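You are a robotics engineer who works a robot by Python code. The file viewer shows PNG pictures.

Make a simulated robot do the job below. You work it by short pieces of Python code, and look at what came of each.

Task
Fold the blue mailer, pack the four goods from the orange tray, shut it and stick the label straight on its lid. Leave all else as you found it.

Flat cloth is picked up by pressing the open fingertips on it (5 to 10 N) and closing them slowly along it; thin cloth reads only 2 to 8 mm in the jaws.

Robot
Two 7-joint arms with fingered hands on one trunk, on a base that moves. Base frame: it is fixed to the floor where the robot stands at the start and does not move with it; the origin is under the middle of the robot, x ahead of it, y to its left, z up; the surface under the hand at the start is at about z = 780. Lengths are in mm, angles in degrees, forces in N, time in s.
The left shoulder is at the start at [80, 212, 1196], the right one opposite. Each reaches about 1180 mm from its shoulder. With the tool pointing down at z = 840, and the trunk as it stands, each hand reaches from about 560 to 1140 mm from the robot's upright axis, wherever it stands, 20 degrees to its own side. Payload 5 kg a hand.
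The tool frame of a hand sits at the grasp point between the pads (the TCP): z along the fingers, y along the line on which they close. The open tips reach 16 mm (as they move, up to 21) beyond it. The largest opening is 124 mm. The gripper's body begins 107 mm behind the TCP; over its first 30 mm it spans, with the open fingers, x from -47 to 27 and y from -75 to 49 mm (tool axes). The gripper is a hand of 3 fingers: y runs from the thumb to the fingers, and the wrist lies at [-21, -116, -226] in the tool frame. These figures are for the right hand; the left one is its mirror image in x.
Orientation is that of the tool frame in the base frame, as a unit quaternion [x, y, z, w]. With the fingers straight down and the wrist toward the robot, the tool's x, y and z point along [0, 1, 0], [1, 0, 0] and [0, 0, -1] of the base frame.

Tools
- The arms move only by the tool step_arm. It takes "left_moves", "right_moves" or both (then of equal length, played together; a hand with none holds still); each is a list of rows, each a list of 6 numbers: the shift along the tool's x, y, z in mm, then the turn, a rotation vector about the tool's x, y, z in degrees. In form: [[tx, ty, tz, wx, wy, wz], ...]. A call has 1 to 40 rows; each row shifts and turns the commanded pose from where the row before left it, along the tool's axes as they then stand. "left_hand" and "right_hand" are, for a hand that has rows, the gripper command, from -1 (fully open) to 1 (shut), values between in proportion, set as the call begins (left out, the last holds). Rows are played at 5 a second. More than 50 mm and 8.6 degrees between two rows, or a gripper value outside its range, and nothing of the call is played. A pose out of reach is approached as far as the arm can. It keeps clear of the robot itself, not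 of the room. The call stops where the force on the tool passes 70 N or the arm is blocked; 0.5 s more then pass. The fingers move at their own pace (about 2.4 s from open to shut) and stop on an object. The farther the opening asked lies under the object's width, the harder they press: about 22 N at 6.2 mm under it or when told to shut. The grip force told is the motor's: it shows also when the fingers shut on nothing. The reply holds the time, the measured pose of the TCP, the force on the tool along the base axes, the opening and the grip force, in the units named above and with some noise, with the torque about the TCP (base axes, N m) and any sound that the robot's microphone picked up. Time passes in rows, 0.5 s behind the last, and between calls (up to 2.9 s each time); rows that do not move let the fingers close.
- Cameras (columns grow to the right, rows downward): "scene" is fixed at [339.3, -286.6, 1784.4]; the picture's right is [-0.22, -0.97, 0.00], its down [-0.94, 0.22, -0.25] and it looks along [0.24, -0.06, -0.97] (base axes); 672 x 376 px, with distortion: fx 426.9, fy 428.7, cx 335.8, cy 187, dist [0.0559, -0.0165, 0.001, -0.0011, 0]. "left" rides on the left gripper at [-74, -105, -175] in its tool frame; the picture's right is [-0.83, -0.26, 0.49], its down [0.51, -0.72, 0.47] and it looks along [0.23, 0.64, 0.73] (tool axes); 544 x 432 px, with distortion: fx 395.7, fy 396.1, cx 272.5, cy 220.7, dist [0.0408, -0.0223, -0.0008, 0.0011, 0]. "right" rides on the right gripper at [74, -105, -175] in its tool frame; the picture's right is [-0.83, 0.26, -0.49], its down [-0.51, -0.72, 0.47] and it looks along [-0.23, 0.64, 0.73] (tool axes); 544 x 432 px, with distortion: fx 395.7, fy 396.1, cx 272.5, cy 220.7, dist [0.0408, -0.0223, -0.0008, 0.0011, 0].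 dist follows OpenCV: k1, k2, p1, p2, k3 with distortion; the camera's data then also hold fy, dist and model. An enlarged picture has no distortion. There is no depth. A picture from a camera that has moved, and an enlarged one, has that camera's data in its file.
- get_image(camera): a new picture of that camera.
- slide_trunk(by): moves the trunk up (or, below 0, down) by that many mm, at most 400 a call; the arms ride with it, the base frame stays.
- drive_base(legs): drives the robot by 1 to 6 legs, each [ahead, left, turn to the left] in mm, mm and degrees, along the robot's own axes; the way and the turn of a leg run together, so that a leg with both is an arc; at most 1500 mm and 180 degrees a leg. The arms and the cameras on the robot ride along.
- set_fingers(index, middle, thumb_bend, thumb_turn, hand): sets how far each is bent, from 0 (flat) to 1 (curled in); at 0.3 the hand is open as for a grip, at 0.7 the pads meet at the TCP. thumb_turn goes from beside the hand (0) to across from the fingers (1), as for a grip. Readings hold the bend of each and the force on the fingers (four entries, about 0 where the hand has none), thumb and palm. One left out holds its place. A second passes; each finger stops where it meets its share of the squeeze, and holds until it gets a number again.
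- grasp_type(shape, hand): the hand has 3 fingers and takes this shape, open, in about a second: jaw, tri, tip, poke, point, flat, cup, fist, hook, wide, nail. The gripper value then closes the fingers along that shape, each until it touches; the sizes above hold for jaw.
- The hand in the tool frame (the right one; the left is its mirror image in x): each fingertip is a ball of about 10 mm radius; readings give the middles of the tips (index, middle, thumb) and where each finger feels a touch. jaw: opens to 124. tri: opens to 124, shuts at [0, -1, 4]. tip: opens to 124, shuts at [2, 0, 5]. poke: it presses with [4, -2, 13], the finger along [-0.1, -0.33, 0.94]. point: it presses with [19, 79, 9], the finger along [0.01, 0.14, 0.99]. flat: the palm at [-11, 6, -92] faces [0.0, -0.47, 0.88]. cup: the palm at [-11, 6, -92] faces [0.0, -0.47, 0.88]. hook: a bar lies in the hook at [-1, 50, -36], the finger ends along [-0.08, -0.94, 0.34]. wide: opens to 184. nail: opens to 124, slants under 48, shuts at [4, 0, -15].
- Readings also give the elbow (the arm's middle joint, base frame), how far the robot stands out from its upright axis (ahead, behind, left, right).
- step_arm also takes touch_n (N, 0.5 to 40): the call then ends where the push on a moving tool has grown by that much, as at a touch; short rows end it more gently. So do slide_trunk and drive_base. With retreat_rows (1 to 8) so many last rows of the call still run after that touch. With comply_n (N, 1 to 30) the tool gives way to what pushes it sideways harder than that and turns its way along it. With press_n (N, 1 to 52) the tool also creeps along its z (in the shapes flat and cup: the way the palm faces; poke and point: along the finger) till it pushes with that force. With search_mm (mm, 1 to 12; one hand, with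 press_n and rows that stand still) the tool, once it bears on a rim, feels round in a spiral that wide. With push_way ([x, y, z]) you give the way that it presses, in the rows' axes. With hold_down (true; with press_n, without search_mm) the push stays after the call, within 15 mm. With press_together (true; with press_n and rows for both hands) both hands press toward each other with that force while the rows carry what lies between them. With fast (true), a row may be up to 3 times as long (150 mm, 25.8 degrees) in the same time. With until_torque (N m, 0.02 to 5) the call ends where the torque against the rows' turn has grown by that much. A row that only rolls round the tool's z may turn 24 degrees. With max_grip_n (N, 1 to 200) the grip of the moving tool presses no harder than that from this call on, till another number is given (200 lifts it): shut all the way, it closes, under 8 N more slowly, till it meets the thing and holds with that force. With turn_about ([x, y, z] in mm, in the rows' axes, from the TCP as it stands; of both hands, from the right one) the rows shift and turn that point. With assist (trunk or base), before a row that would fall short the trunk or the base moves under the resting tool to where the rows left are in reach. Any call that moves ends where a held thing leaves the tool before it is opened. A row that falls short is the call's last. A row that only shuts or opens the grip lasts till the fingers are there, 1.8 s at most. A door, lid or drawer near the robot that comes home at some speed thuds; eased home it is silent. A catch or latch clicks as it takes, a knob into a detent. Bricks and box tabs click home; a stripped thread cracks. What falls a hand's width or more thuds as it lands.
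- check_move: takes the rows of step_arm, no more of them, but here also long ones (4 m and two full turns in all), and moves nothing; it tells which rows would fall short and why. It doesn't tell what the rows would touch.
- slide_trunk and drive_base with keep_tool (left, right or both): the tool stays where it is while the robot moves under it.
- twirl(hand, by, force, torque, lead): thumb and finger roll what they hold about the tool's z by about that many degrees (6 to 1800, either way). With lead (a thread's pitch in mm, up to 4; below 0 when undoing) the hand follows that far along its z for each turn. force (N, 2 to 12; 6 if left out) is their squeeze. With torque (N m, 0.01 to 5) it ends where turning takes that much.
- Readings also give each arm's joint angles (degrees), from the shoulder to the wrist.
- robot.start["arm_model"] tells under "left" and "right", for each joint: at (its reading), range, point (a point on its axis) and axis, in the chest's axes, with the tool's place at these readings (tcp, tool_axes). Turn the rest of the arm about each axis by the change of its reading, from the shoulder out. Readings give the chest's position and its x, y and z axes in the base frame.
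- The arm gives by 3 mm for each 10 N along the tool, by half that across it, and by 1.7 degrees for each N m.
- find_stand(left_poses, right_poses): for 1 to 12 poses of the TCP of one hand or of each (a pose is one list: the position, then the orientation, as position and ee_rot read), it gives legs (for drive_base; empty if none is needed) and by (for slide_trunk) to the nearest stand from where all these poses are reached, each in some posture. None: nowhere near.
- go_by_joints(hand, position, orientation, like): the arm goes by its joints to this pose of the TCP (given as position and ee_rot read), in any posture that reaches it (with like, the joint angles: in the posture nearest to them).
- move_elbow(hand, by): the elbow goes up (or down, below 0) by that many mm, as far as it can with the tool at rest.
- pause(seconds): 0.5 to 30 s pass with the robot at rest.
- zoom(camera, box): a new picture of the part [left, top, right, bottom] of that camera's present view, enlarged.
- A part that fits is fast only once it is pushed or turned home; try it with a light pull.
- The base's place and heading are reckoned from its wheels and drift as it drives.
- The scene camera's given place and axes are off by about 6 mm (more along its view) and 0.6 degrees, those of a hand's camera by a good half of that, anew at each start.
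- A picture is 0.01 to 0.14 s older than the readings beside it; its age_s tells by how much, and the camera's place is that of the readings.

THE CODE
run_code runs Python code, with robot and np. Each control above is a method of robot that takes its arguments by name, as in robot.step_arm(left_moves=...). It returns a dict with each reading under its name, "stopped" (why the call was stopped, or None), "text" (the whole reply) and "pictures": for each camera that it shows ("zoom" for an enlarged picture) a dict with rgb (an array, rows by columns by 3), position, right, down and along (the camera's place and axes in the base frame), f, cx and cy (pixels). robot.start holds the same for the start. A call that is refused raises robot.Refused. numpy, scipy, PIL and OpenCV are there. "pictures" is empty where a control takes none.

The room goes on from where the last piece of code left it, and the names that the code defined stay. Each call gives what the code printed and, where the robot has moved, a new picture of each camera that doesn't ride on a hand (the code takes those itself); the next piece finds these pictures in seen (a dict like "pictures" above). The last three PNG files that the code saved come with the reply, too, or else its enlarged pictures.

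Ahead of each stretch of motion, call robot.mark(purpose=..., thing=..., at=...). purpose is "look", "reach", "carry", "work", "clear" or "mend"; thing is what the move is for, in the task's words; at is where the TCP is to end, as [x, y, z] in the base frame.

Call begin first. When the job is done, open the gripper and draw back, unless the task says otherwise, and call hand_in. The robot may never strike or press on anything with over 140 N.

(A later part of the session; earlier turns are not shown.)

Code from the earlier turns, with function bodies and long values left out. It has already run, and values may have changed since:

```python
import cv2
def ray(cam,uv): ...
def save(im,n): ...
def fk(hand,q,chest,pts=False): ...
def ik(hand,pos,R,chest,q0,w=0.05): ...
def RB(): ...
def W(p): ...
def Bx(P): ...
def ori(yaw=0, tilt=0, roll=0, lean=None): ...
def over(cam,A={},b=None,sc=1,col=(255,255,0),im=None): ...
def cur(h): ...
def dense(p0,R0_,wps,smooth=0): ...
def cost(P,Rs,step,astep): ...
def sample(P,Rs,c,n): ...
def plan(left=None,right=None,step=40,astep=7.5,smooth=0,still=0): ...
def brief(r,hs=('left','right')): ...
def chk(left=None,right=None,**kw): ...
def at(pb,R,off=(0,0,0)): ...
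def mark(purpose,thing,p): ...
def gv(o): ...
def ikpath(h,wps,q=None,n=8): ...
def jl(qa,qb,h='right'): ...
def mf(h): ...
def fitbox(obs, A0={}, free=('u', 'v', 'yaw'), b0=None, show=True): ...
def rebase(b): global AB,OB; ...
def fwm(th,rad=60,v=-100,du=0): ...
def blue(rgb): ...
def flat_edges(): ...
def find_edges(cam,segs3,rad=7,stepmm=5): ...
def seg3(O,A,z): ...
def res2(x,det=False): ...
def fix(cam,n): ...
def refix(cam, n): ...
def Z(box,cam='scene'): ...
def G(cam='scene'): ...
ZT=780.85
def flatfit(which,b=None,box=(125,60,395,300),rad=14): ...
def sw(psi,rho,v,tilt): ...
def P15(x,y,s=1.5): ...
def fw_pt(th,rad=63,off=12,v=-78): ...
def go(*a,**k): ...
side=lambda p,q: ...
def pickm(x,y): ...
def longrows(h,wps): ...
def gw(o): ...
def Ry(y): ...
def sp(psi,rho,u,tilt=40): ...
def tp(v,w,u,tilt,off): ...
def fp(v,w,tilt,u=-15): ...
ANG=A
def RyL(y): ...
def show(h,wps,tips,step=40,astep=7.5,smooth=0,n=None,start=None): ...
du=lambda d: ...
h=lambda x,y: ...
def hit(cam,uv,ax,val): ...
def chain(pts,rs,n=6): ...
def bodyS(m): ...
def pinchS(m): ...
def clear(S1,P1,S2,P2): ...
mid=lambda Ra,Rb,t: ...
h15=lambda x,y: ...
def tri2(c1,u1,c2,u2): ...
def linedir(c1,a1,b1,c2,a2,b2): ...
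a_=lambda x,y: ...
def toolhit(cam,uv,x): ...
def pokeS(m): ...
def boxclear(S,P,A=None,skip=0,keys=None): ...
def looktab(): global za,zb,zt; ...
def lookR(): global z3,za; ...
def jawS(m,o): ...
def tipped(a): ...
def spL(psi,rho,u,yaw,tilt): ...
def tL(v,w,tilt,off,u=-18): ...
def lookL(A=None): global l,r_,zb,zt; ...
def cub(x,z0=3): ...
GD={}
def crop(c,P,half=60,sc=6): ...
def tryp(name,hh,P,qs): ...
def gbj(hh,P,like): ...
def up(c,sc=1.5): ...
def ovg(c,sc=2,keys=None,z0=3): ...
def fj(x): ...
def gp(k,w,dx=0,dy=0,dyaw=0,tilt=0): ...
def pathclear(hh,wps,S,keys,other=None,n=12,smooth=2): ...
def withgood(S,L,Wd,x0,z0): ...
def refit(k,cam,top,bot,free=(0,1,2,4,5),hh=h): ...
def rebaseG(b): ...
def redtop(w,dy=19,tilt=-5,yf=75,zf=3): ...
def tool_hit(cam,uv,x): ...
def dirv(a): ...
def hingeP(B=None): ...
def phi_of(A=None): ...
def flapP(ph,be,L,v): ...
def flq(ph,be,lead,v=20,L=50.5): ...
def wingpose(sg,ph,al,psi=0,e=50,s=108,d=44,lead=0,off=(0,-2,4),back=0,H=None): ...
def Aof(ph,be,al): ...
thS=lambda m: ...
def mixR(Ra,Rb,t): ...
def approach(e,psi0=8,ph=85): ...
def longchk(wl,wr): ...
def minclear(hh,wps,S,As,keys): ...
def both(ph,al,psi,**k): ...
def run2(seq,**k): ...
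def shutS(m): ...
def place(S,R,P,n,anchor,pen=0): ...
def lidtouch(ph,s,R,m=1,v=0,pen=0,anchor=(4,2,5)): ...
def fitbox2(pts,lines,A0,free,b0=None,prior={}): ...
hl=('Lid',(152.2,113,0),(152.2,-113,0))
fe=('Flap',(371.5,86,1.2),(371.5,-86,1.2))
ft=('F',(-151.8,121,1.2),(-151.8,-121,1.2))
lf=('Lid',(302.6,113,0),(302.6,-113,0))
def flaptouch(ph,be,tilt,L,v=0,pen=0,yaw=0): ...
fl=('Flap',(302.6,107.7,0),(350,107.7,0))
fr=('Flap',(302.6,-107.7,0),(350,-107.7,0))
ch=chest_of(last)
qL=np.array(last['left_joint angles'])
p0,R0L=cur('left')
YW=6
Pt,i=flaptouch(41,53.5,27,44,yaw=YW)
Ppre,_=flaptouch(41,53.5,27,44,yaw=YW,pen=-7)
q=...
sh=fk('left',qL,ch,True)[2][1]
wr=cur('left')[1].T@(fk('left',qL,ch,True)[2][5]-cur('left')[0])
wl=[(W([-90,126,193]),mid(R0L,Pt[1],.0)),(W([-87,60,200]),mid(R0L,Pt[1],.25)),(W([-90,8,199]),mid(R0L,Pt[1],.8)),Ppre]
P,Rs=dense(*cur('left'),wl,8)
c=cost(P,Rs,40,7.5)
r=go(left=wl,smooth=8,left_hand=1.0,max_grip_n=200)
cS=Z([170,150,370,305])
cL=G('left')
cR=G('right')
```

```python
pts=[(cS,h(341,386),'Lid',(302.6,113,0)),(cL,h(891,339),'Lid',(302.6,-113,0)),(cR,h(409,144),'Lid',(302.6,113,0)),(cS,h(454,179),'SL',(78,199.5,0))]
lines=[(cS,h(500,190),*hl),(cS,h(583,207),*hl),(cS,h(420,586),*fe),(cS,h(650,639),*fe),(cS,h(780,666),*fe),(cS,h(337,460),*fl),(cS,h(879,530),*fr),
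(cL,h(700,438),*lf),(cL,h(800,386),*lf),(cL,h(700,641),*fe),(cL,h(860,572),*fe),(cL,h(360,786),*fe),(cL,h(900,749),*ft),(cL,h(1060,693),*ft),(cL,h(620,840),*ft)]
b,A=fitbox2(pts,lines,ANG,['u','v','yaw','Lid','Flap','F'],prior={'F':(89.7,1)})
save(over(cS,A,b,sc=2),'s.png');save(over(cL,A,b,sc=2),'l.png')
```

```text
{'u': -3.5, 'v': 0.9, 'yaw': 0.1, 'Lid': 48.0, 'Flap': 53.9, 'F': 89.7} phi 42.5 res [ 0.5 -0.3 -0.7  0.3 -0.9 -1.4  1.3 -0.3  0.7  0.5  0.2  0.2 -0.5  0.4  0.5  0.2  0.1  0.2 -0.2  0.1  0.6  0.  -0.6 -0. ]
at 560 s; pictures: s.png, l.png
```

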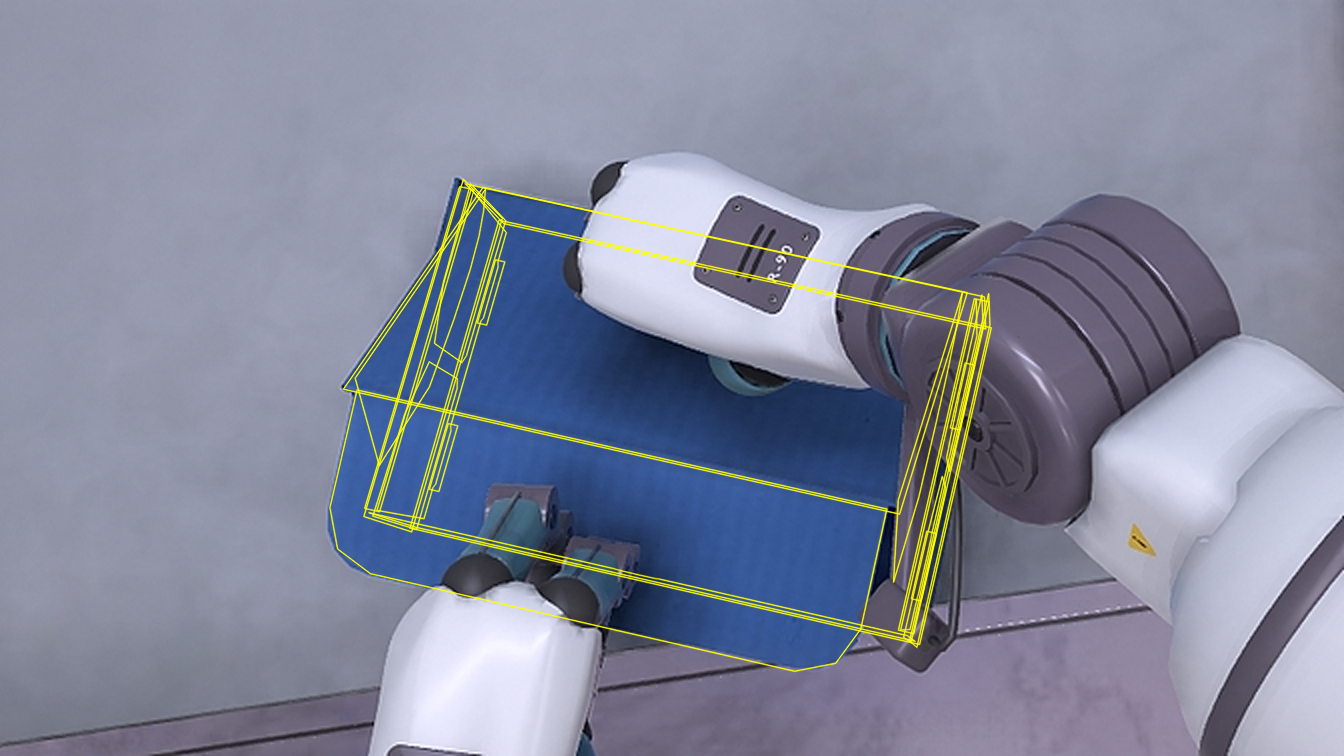

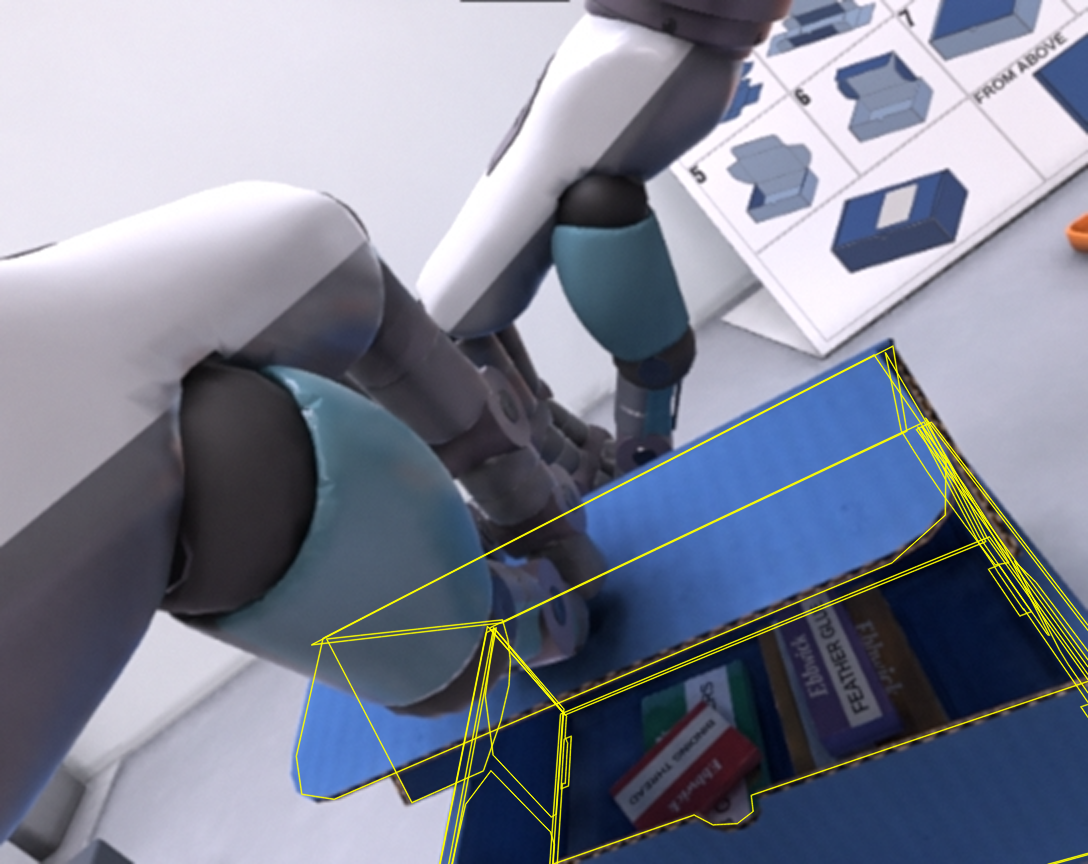

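```python
rebaseG(b);ANG.update({'Lid':A['Lid'],'Flap':A['Flap']});print(GD)
def bh(cam,uv,w): return Bx(hit(cam,uv,2,ZT+w)).round(0)
for n,uv,w in [('green far L',(643,692),12),('green far R',(742,660),12),('red c1',(705,703),24),('red c2',(760,752),24),('red c3',(612,778),24),('purple near R',(900,728),30),('purple near L',(830,758),30),('brown far R',(880,590),16),('brown far L',(758,628),16)]:
    print(n,bh(cL,h(*uv),w))
z=Z([280,270,500,432],'left');save(up(z,1.6) if False else z['rgb'],'z.png')
```

```text
box at [ 506.2  -169.05] -25.283894173164192
{'brown': array([ 295.97, -448.35,  -11.08,   89.09,   60.75,   24.53]), 'green': array([13.23, 41.91, 96.99, 99.7 , 57.5 ,  8.  ]), 'purple': array([ 213.11, -467.99,    3.49,   74.5 ,   29.58,   12.  ]), 'red': array([ 218.08, -377.48,  -41.25,   61.69,   44.49,    7.  ])}
green far L [-1095.  -733.    12.]
green far R [-1129.  -638.    12.]
red c1 [-1093.  -671.    24.]
red c2 [-1048.  -605.    24.]
red c3 [-1014.  -740.    24.]
purple near R [-1079.  -502.    30.]
purple near L [-1051.  -550.    30.]
brown far R [-1203.  -529.    16.]
brown far L [-1168.  -635.    16.]
at 561 s; pictures: z.png
```

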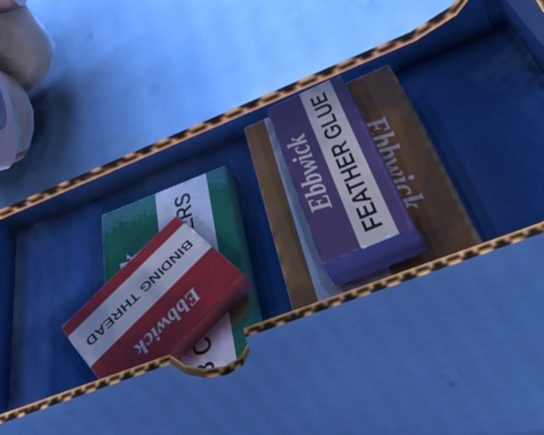

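```python
def bh(cam,uv,w):
    d=ray(cam,np.array(uv,float));t=(ZT+w-cam['position'][2])/d[2];return Bx(cam['position']+t*d).round(0)
print(Bx(cL['position']))
for n,uv,w in [('green far L',(103,213),11),('green far R',(226,167),11),('red c1',(180,217),20),('red c2',(245,280),20),('red c3',(62,327),20),('purple near R',(415,228),39),('purple near L',(325,262),39),('brown far R',(390,65),27),('brown far L',(245,128),27)]:
    print(n,bh(z,uv,w))
```

```text
[-253.06  -91.98  295.03]
green far L [53. 63. 11.]
green far R [51.  6. 11.]
red c1 [26. 25. 20.]
red c2 [-12.   4.  20.]
red c3 [-4. 78. 20.]
purple near R [-32. -58.  39.]
purple near L [-33. -29.  39.]
brown far R [ 51. -70.  27.]
brown far L [ 50. -10.  27.]
at 561 s; pictures: none, as the robot has not moved
```

```python
Rlid=ori(74,12)
print(Bx(cur('right')[0]).round(1),Bx(lidtouch(42.5,77,Rlid)[0][0]).round(1))
f1=[(42.5,54,28,46),(41.5,65,33,45),(40.5,76,39,44),(39,90,47,43)]
wl=[flaptouch(*f,yaw=YW,pen=pn)[0] for f,pn in zip(f1,(0,.3,.8,1.5))]
wr_=[lidtouch(f[0],77,Rlid,pen=pn)[0] for f,pn in zip(f1,(.3,.6,1,1.2))]
for a,b_ in zip(wl,wr_): print(Bx(a[0]).round(1),Bx(b_[0]).round(1),clear(shutS(-1),a,shutS(1),b_)[0])
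rows,_=plan(wl,wr_,step=8,astep=4,smooth=3);t=robot.check_move(**{k+'_moves':v for k,v in rows.items()})['text'];print(len(rows['left']),t)
if 'short' not in t:
    mark('work','front flap of the mailer',wl[-1][0])
    r=go(left=wl,right=wr_,step=8,astep=4,smooth=3,still=2)
    print([(k,(RB().T@np.array(r[k])).round(1)) for k in r if 'mean' in k])
    cS=Z([170,150,370,305]);cL=G('left');cR=G('right')
    A=Aof(39,90,89)
    save(over(cS,A,sc=2),'s.png');save(over(cL,A,sc=2),'l.png');save(over(cR,A,sc=2),'r.png')
```

```text
[ 33.5  -7.1 140.6] [ 30.9  -4.  141.6]
[-90.   -5.  185.4] [ 30.7  -4.  141.4] 66.9
[-89.5  -5.1 171.7] [ 29.5  -4.  140.3] 66.0
[-87.   -5.2 159.4] [ 28.3  -4.  139.2] 65.0
[-82.1  -5.3 145.6] [ 26.7  -4.  137.7] 63.7
6 every row is in reach
left fingertips at the last pose, as now bent (base frame): [[434.0, -149.0, 928.0], [439.0, -125.0, 927.0], [429.0, -137.0, 922.0]]
right fingertips at the last pose, as now bent (base frame): [[529.0, -171.0, 916.0], [543.0, -190.0, 915.0], [527.0, -185.0, 916.0]]
t=563.4 stop=None
 L tcp [-83.9  -4.6 145.9] F [-3.3  0.5  1. ] open 0.0 grip 22.7 ff [0.0, 0.0, 0.1, 0.0, 0.0, 0.1] tips [[-74.9, -11.7, 147.3], [-79.8, 11.3, 146.4], [-85.9, -2.6, 140.3]]
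 R tcp [ 26.3  -2.7 137.1] F [2.3 0.2 2.8] open 0.0 grip 21.1 ff [0.0, 0.0, 0.0, 0.0, 0.0, 0.1] tips [[21.2, 7.9, 135.0], [40.9, -2.8, 134.3], [26.8, -5.4, 134.8]]
  left_mean force: [-2.87, 1.28, 2.11]
  right_mean force: [1.88, -1.44, 1.95]
  left joints allow a turn about the tool's z of: [330.0, -100.0]
  right joints allow a turn about the tool's z of: [10.0, -340.0]
[('left_mean force', array([-3.1, -0.1,  2.1])), ('right_mean force', array([ 2.3, -0.5,  2. ]))]
at 566 s; pictures: scene, s.png, l.png, r.png
```

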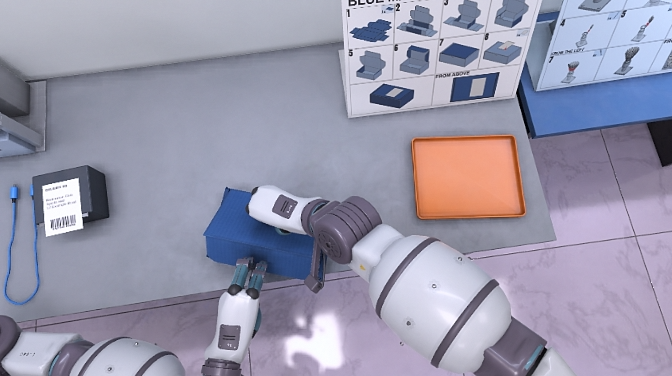

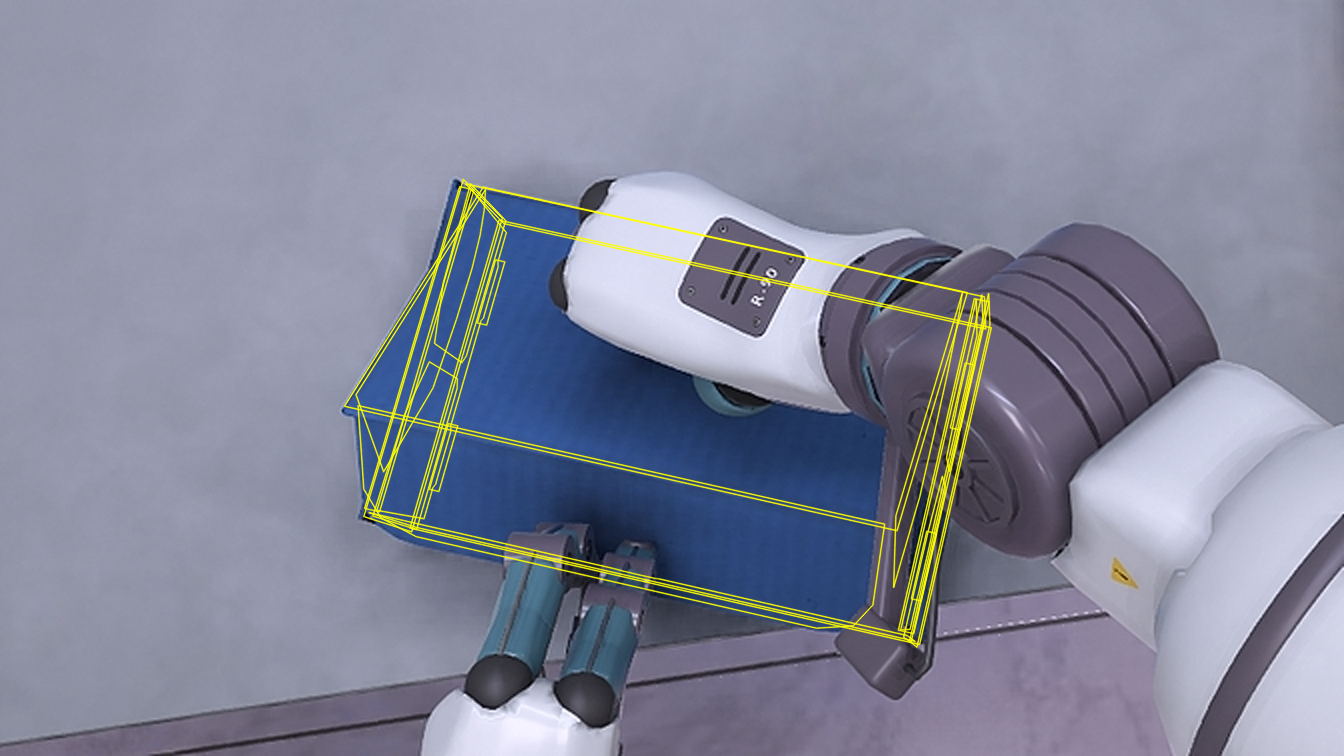

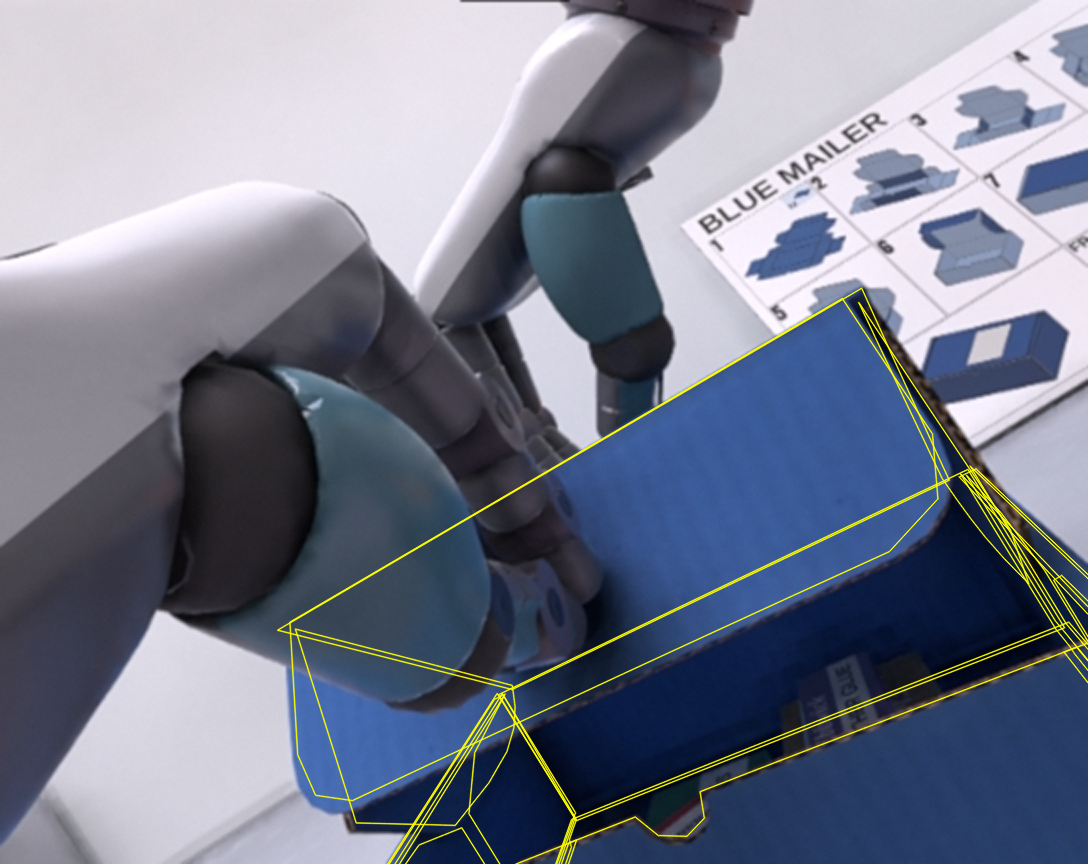

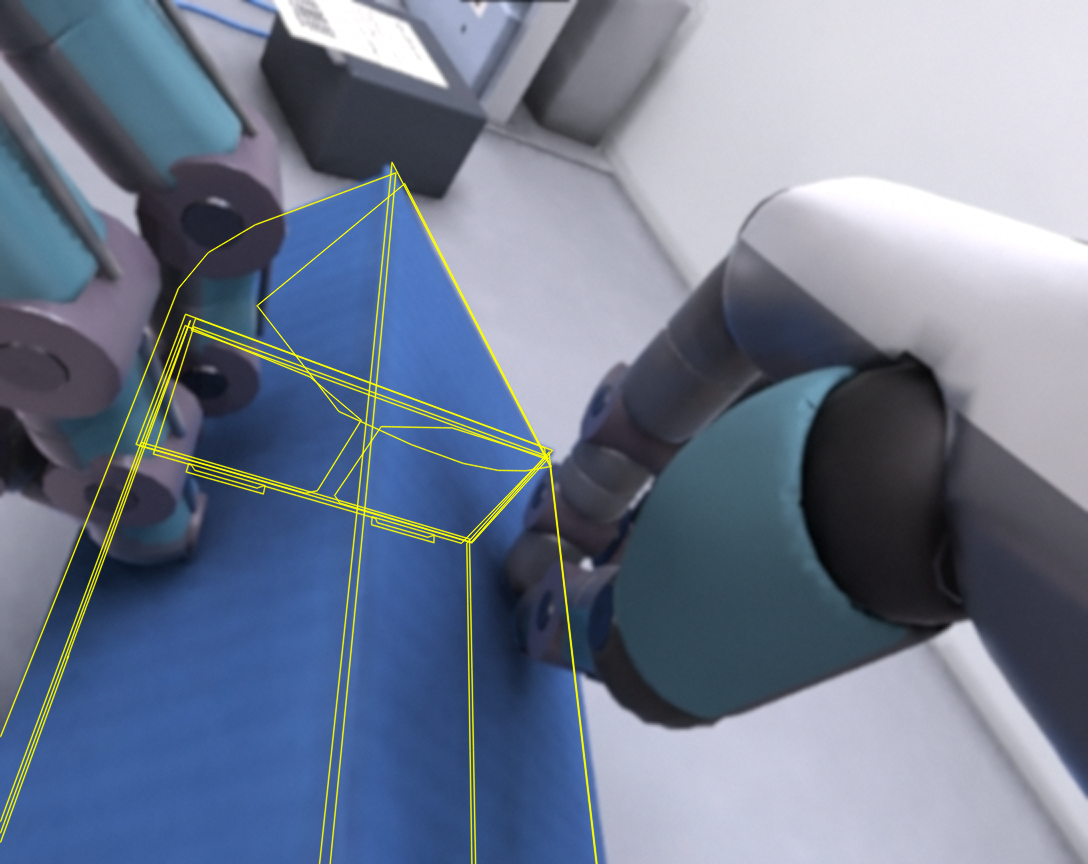

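```python
f2=[(37,101,54,42),(34.5,112,60,41),(31.5,112,61,40)]
wl=[flaptouch(*f,yaw=YW,pen=pn)[0] for f,pn in zip(f2,(2,2.6,2.6))]
wr_=[lidtouch(f[0],77,Rlid,pen=pn)[0] for f,pn in zip(f2,(1.2,1.4,1.4))]
for a,b_ in zip(wl,wr_): print(Bx(a[0]).round(1),Bx(b_[0]).round(1),clear(shutS(-1),a,shutS(1),b_)[0],boxclear(shutS(-1),a,keys=['F']))
rows,_=plan(wl,wr_,step=6,astep=3,smooth=3);t=robot.check_move(**{k+'_moves':v for k,v in rows.items()})['text'];print(len(rows['left']),t)
if 'short' not in t:
    mark('work','front flap of the mailer',wl[-1][0])
    r=go(left=wl,right=wr_,step=6,astep=3,smooth=3,still=2)
    print([(k,(RB().T@np.array(r[k])).round(1)) for k in r if 'mean' in k])
    cS=Z([170,150,370,305]);cL=G('left');cR=G('right')
    A=Aof(31.5,112,89)
    save(over(cS,A,sc=2),'s.png');save(over(cL,A,sc=2),'l.png');save(over(cR,A,sc=2),'r.png')
```

```text
[-77.4  -5.3 134.6] [ 24.8  -4.  135.9] 62.6 {'F': (39, 2)}
[-71.8  -5.3 124.5] [ 22.5  -4.  133.3] 60.3 {'F': (27, 8)}
[-73.9  -5.3 118.1] [ 19.9  -4.  130.3] 60.7 {'F': (22, 2)}
6 every row is in reach
left fingertips at the last pose, as now bent (base frame): [[441.0, -154.0, 901.0], [448.0, -130.0, 901.0], [438.0, -140.0, 894.0]]
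right fingertips at the last pose, as now bent (base frame): [[522.0, -168.0, 908.0], [536.0, -187.0, 907.0], [522.0, -182.0, 908.0]]
  !! left off by [-3.5 -0.7  0.3], 0.6 deg
  !! right off by [1.2 1.3 2.3], 0.3 deg
t=569.1 stop=None
 L tcp [-77.3  -6.1 118.4] F [-3.7 -1.8  0.6] open 0.0 grip 21.6 ff [0.0, 0.0, 0.1, 0.0, 0.0, 0.0] tips [[-70.3, -14.1, 119.6], [-73.4, 8.9, 121.0], [-77.6, -3.6, 113.2]]
 R tcp [ 21.1  -2.7 132.6] F [2.6 1.  2. ] open 0.0 grip 22.0 ff [0.0, 0.0, 0.0, 0.1, 0.1, 0.0] tips [[15.3, 8.1, 129.1], [35.7, -2.8, 129.8], [21.6, -5.4, 130.3]]
  left_mean force: [-3.98, 1.2, 1.42]
  right_mean force: [2.81, -0.64, 2.92]
  left joints allow a turn about the tool's z of: [220.0, -150.0]
  right joints allow a turn about the tool's z of: [10.0, -340.0]
[('left_mean force', array([-4.1, -0.6,  1.4])), ('right_mean force', array([2.8, 0.6, 2.9]))]
at 570 s; pictures: scene, s.png, l.png, r.png
```

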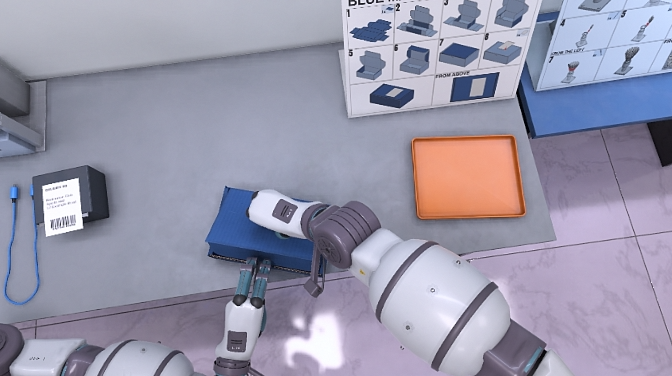

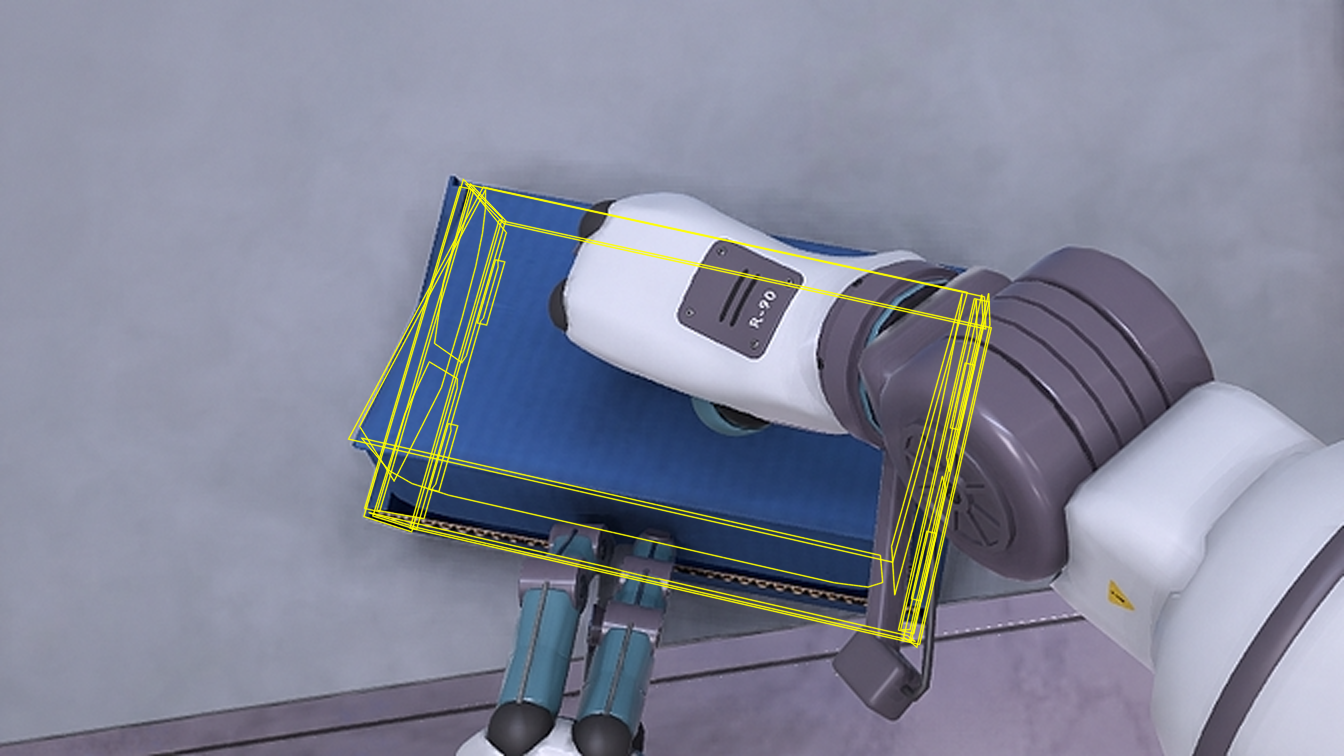

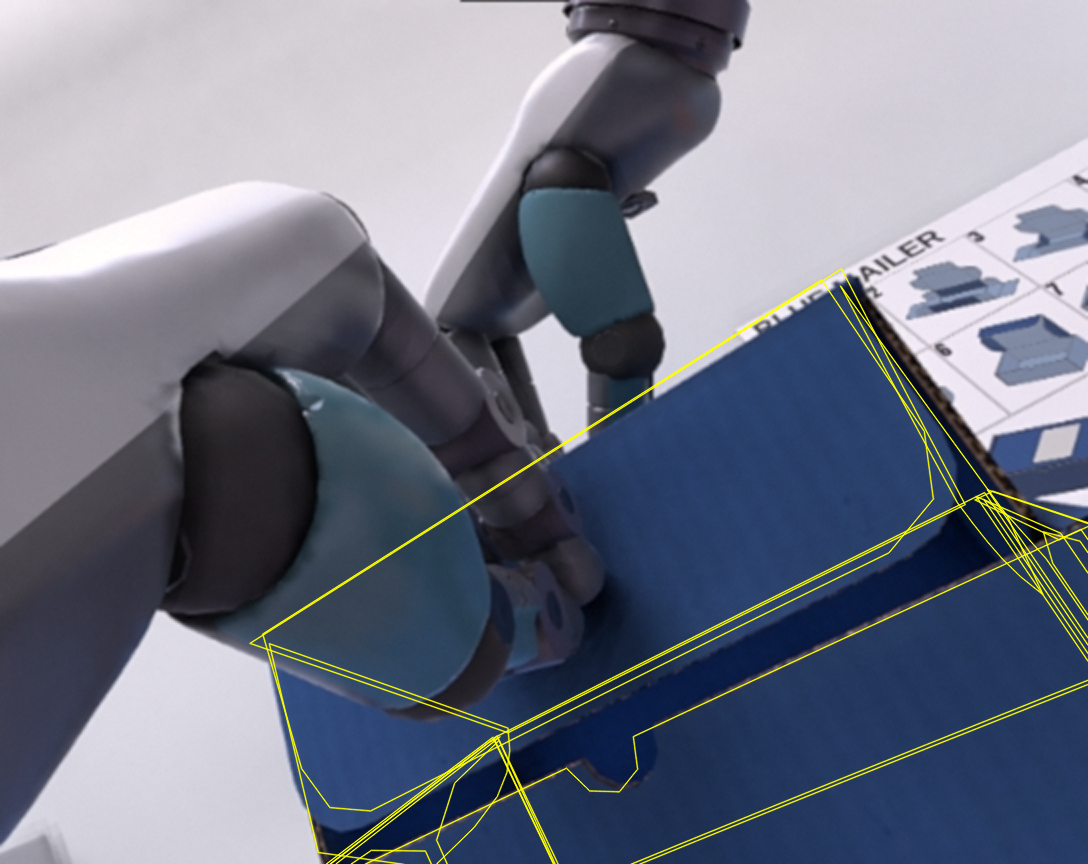

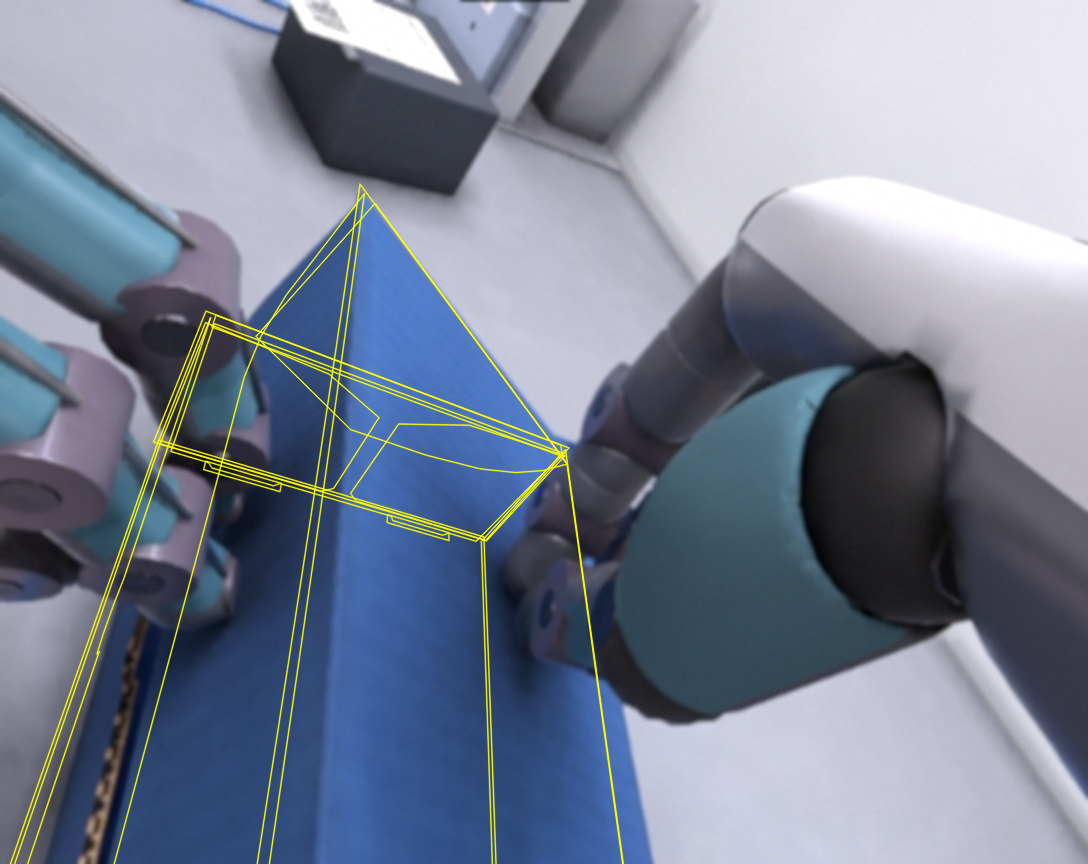

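```python
pts=[(cS,h(352,447),'Lid',(302.6,113,0)),(cL,h(857,274),'Lid',(302.6,-113,0)),(cR,h(365,203),'Lid',(302.6,113,0)),(cS,h(451,176),'SL',(78,199.5,0))]
lines=[(cS,h(500,188),*hl),(cS,h(580,202),*hl),(cS,h(820,243),*hl),(cS,h(950,267),*hl),(cS,h(450,527),*ft),(cS,h(520,540),*ft),(cS,h(720,577),*ft),(cS,h(850,601),*ft),
(cL,h(650,400),*lf),(cL,h(750,338),*lf),(cL,h(600,714),*fe),(cL,h(850,592),*fe),(cL,h(400,811),*fe),(cL,h(750,684),*ft),(cL,h(950,590),*ft),(cL,h(450,820),*ft),(cR,h(130,660),*ft),(cR,h(96,830),*ft)]
b,A=fitbox2(pts,lines,Aof(29,112,89),['u','v','yaw','Lid','Flap','F'],prior={'F':(89.7,1)})
save(over(cS,A,b,sc=2),'s.png');save(over(cL,A,b,sc=2),'l.png');save(over(cR,A,b,sc=2),'r.png')
print(flapP(phi_of(A),A['Flap'],69,0))
```

```text
{'u': 5.8, 'v': -1.2, 'yaw': 2.1, 'Lid': 60.8, 'Flap': 112.3, 'F': 90.7} phi 29.7 res [ 1.4 -1.7  0.1  0.4 -2.6 -2.5  1.4 -0.4  1.3  1.2  0.6  0.8  0.9  0.8  0.7  0.5 -0.8 -0.8  0.9  1.1  0.1  1.9  1.8  0.  -0.6 -2.5  1. ]
[-62.37   0.    83.11]
at 570 s; pictures: s.png, l.png, r.png
```

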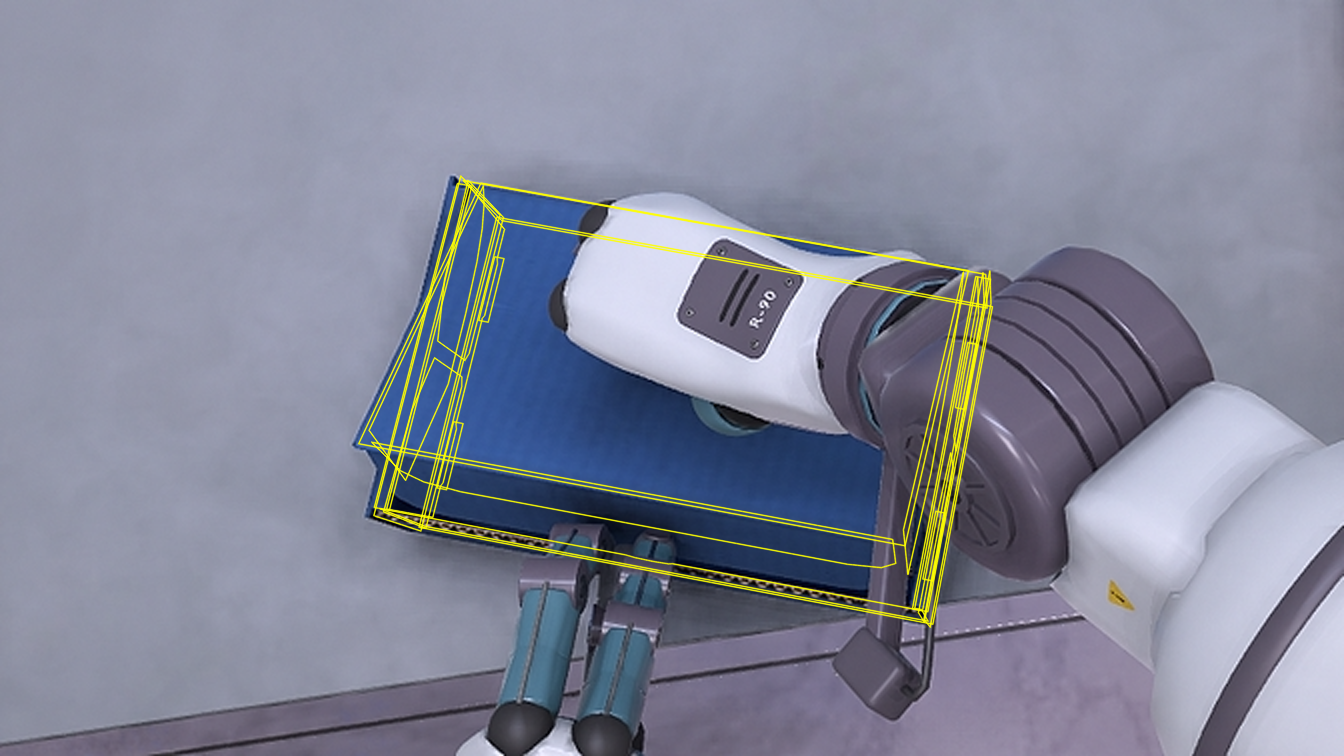

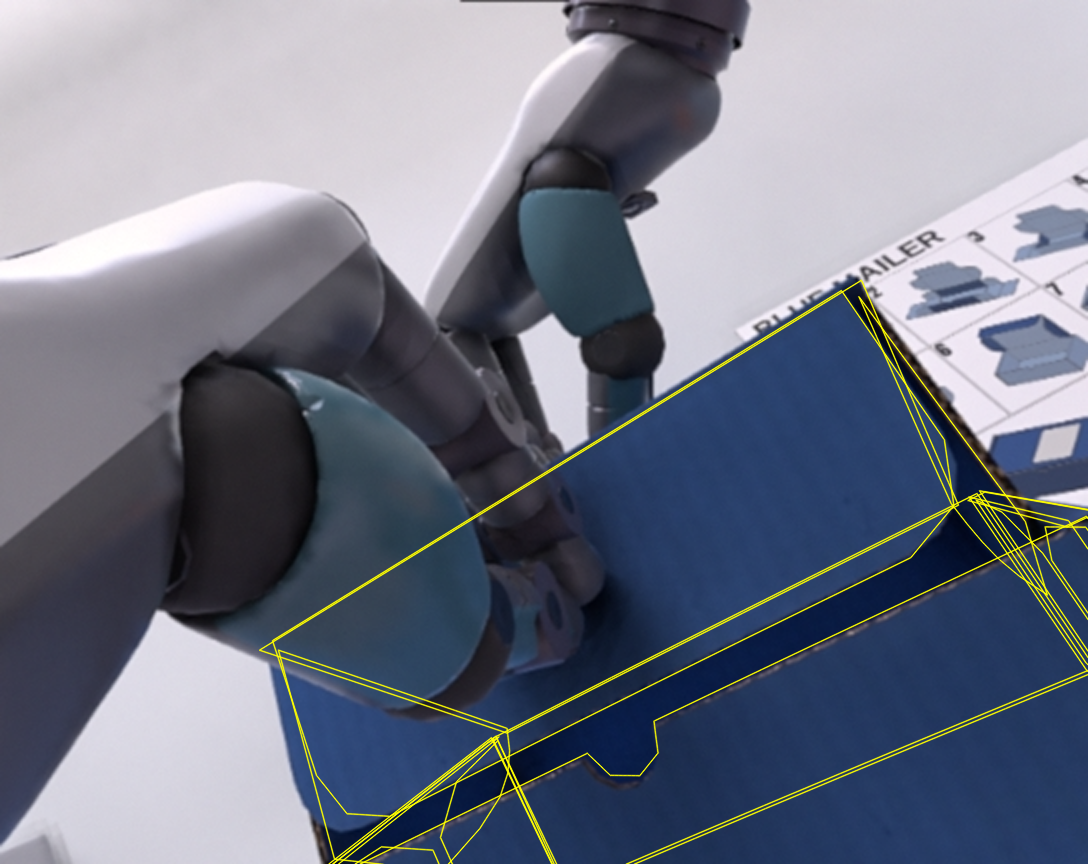

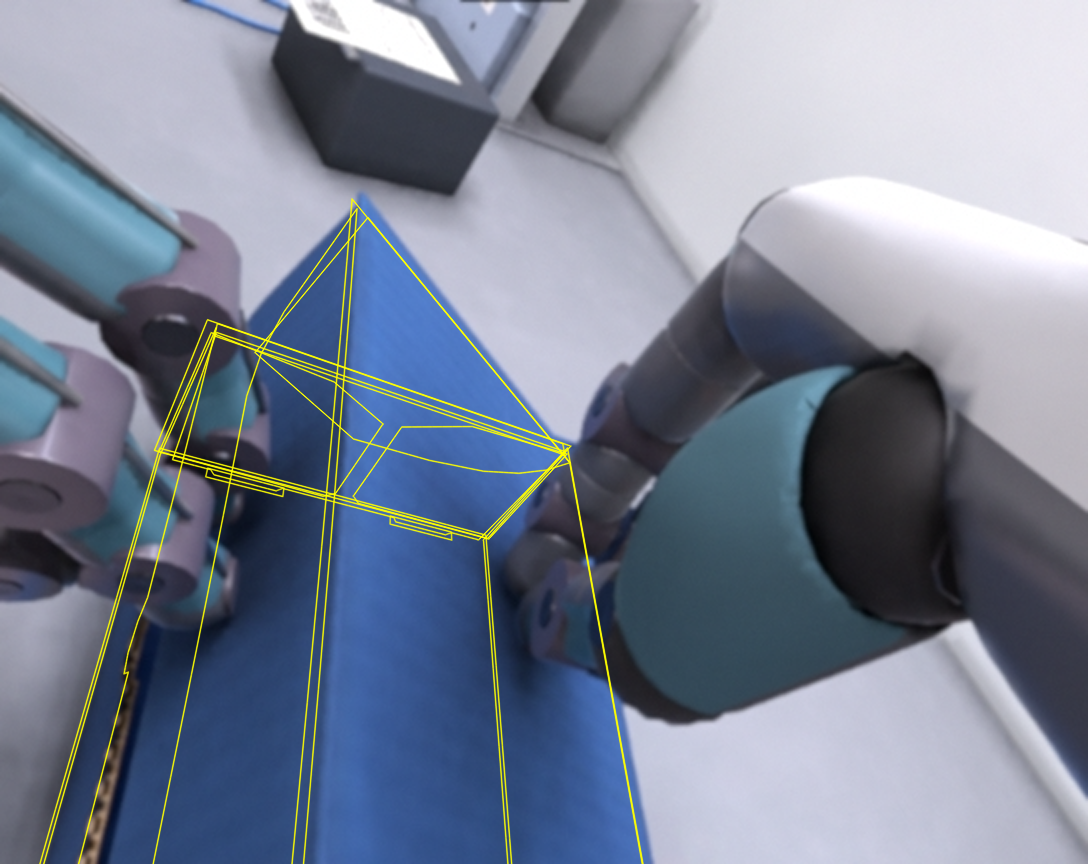

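```python
zS=Z([200,235,320,295]);zR=Z([0,280,190,432],'right');zL=Z([330,200,544,370],'left')
save(up(zS,2) if False else cv2.resize(zS['rgb'],None,fx=2,fy=2,interpolation=cv2.INTER_CUBIC),'s.png');save(cv2.resize(zR['rgb'],None,fx=2,fy=2,interpolation=cv2.INTER_CUBIC),'r.png');save(cv2.resize(zL['rgb'],None,fx=2,fy=2,interpolation=cv2.INTER_CUBIC),'l.png')
```

```text
at 570 s; pictures: s.png, r.png, l.png
```

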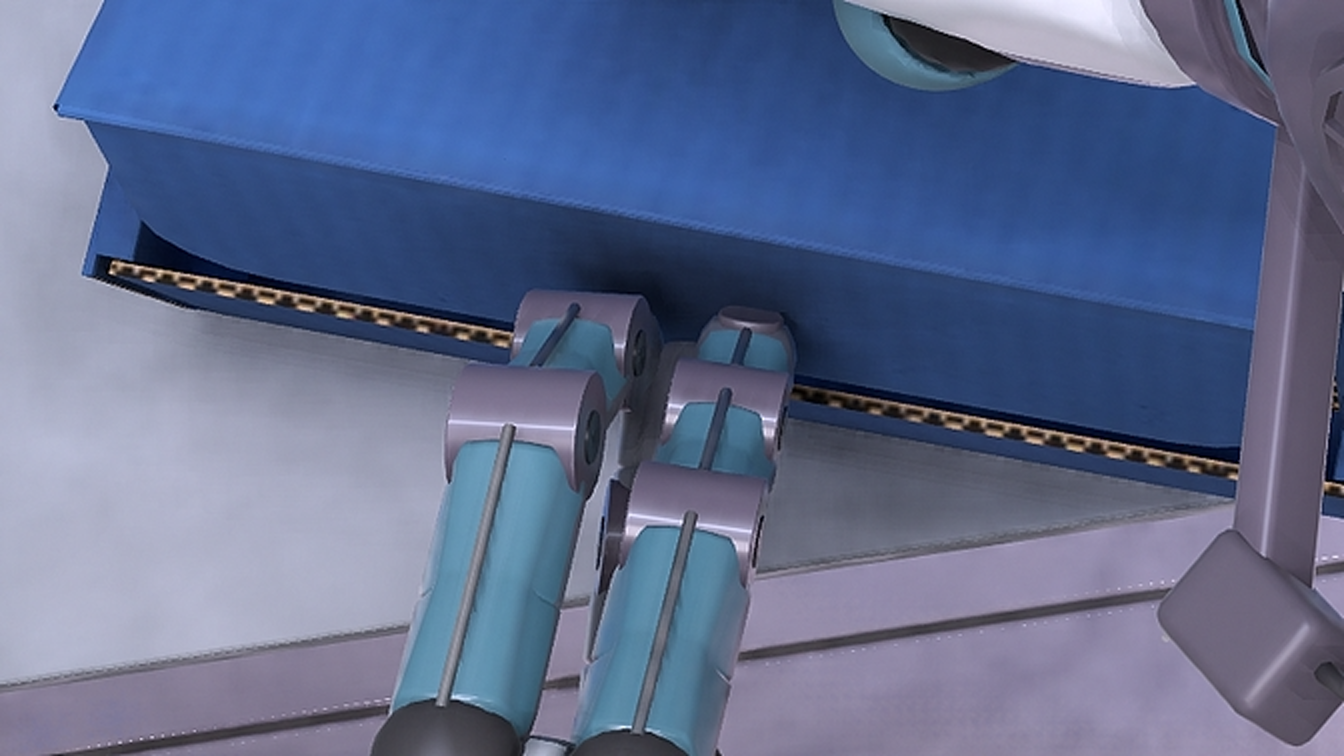

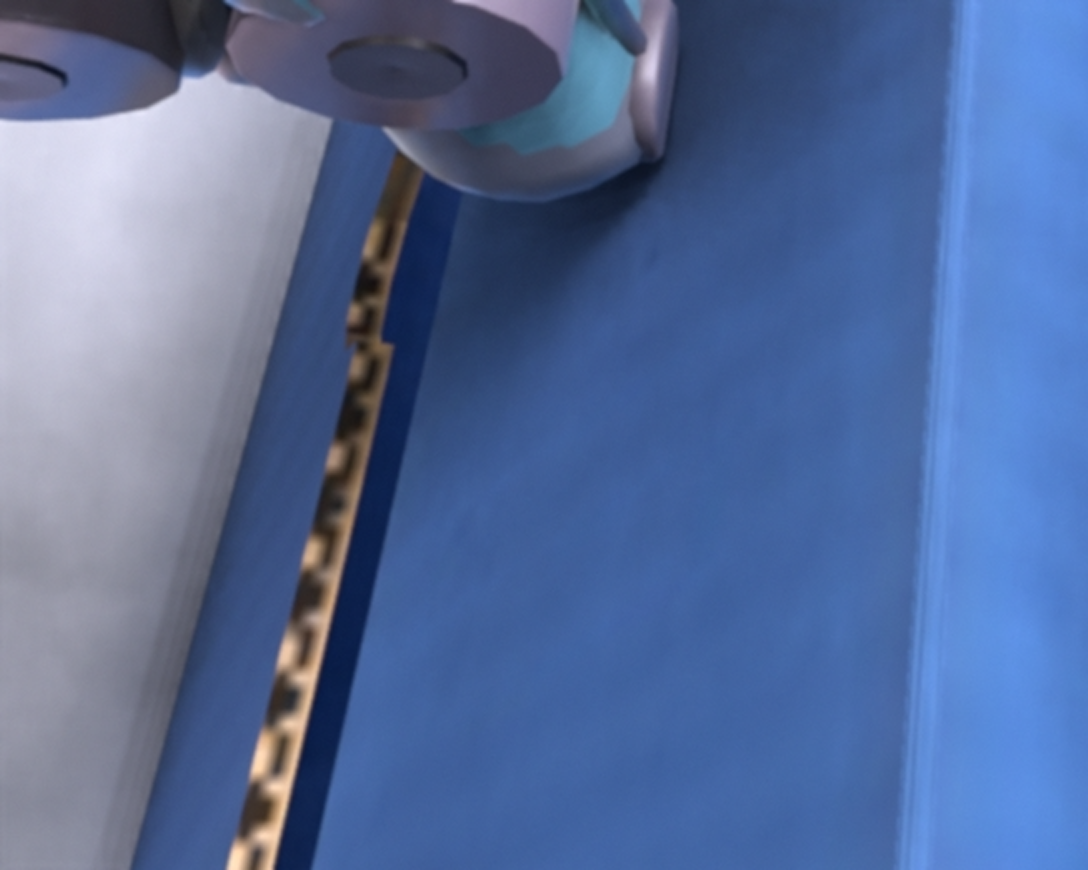

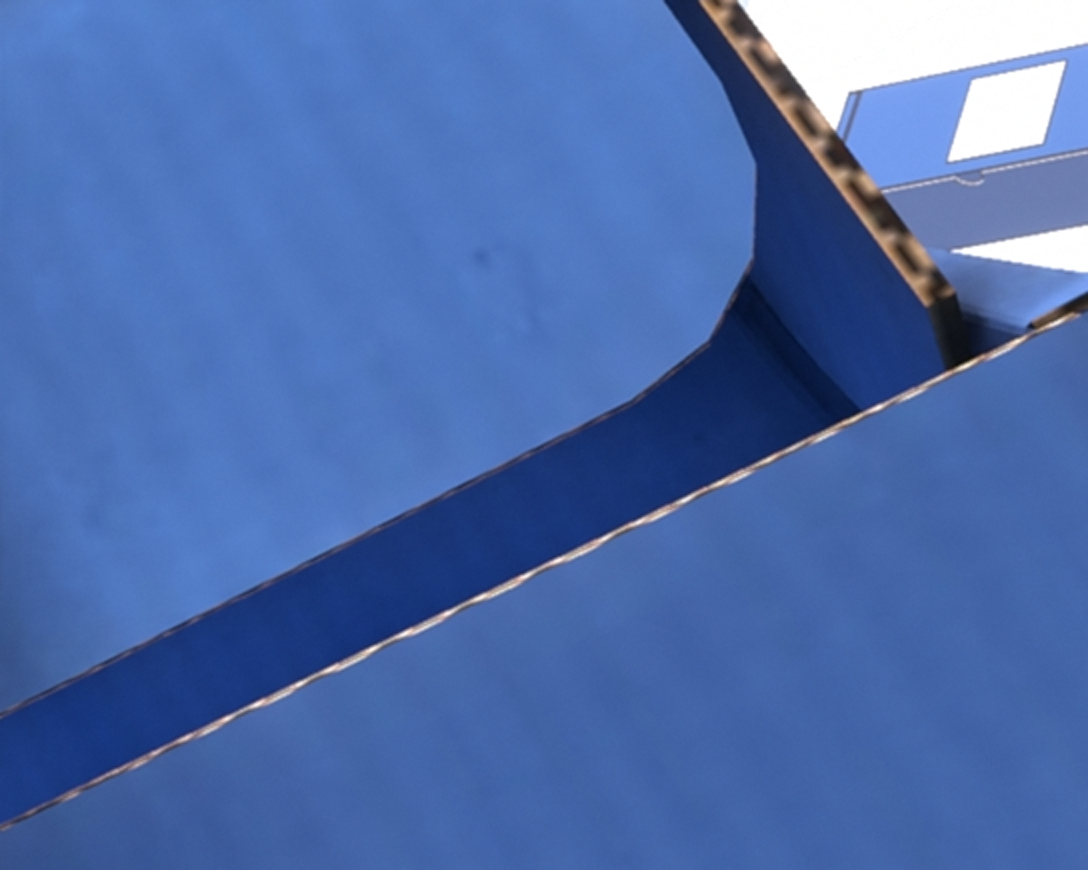

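```python
feo=('Flap',(371.5,86,0),(371.5,-86,0))
pts=[(zS,h(57,110),'Lid',(302.6,113,0)),(cL,h(857,274),'Lid',(302.6,-113,0)),(cR,h(361,195),'Lid',(302.6,113,0)),(cS,h(451,176),'SL',(78,199.5,0)),(zS,h(83,274),'SL',(-78,199.5,0))]
lines=[(cS,h(500,188),*hl),(cS,h(580,202),*hl),(cS,h(820,243),*hl),(cS,h(950,267),*hl),(zS,h(200,286),*ft),(zS,h(480,337),*ft),(zS,h(850,403),*ft),(zS,h(1200,466),*ft),
(zS,h(300,284),*feo),(zS,h(480,319),*feo),(zS,h(850,387),*feo),(zS,h(1100,433),*feo),
(cL,h(650,400),*lf),(cL,h(750,338),*lf),(zL,h(100,667),*feo),(zL,h(550,442),*feo),(cL,h(400,811),*fe),(zL,h(100,782),*ft),(zL,h(900,398),*ft),(cL,h(450,820),*ft),(zR,h(358,400),*ft),(zR,h(254,850),*ft),(zR,h(417,400),*feo),(zR,h(318,850),*feo)]
b,A=fitbox2(pts,lines,Aof(30,105,89),['u','v','yaw','Lid','Flap','F'],prior={'F':(89.7,1)})
save(over(zS,A,b,sc=2),'s.png');save(over(cL,A,b,sc=2),'l.png');save(over(cR,A,b,sc=2),'r.png')
print(flapP(phi_of(A),A['Flap'],69,0))
```

```text
{'u': 5.6, 'v': -0.6, 'yaw': 2.5, 'Lid': 60.6, 'Flap': 105.6, 'F': 91.2} phi 29.9 res [ 0.5 -0.6 -0.4  0.5 -1.9 -0.6  0.6  0.1  0.7  0.3  0.8  0.8  0.7  1.1  0.7  0.7  0.6  0.5  0.9  1.1  1.2  1.3 -0.6 -0.6  0.8  0.7  0.9  1.3  1.3  0.  -1.4
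 -1.7 -1.2 -1.2  1.5]
[-70.3    0.    84.94]
at 570 s; pictures: s.png, l.png, r.png
```

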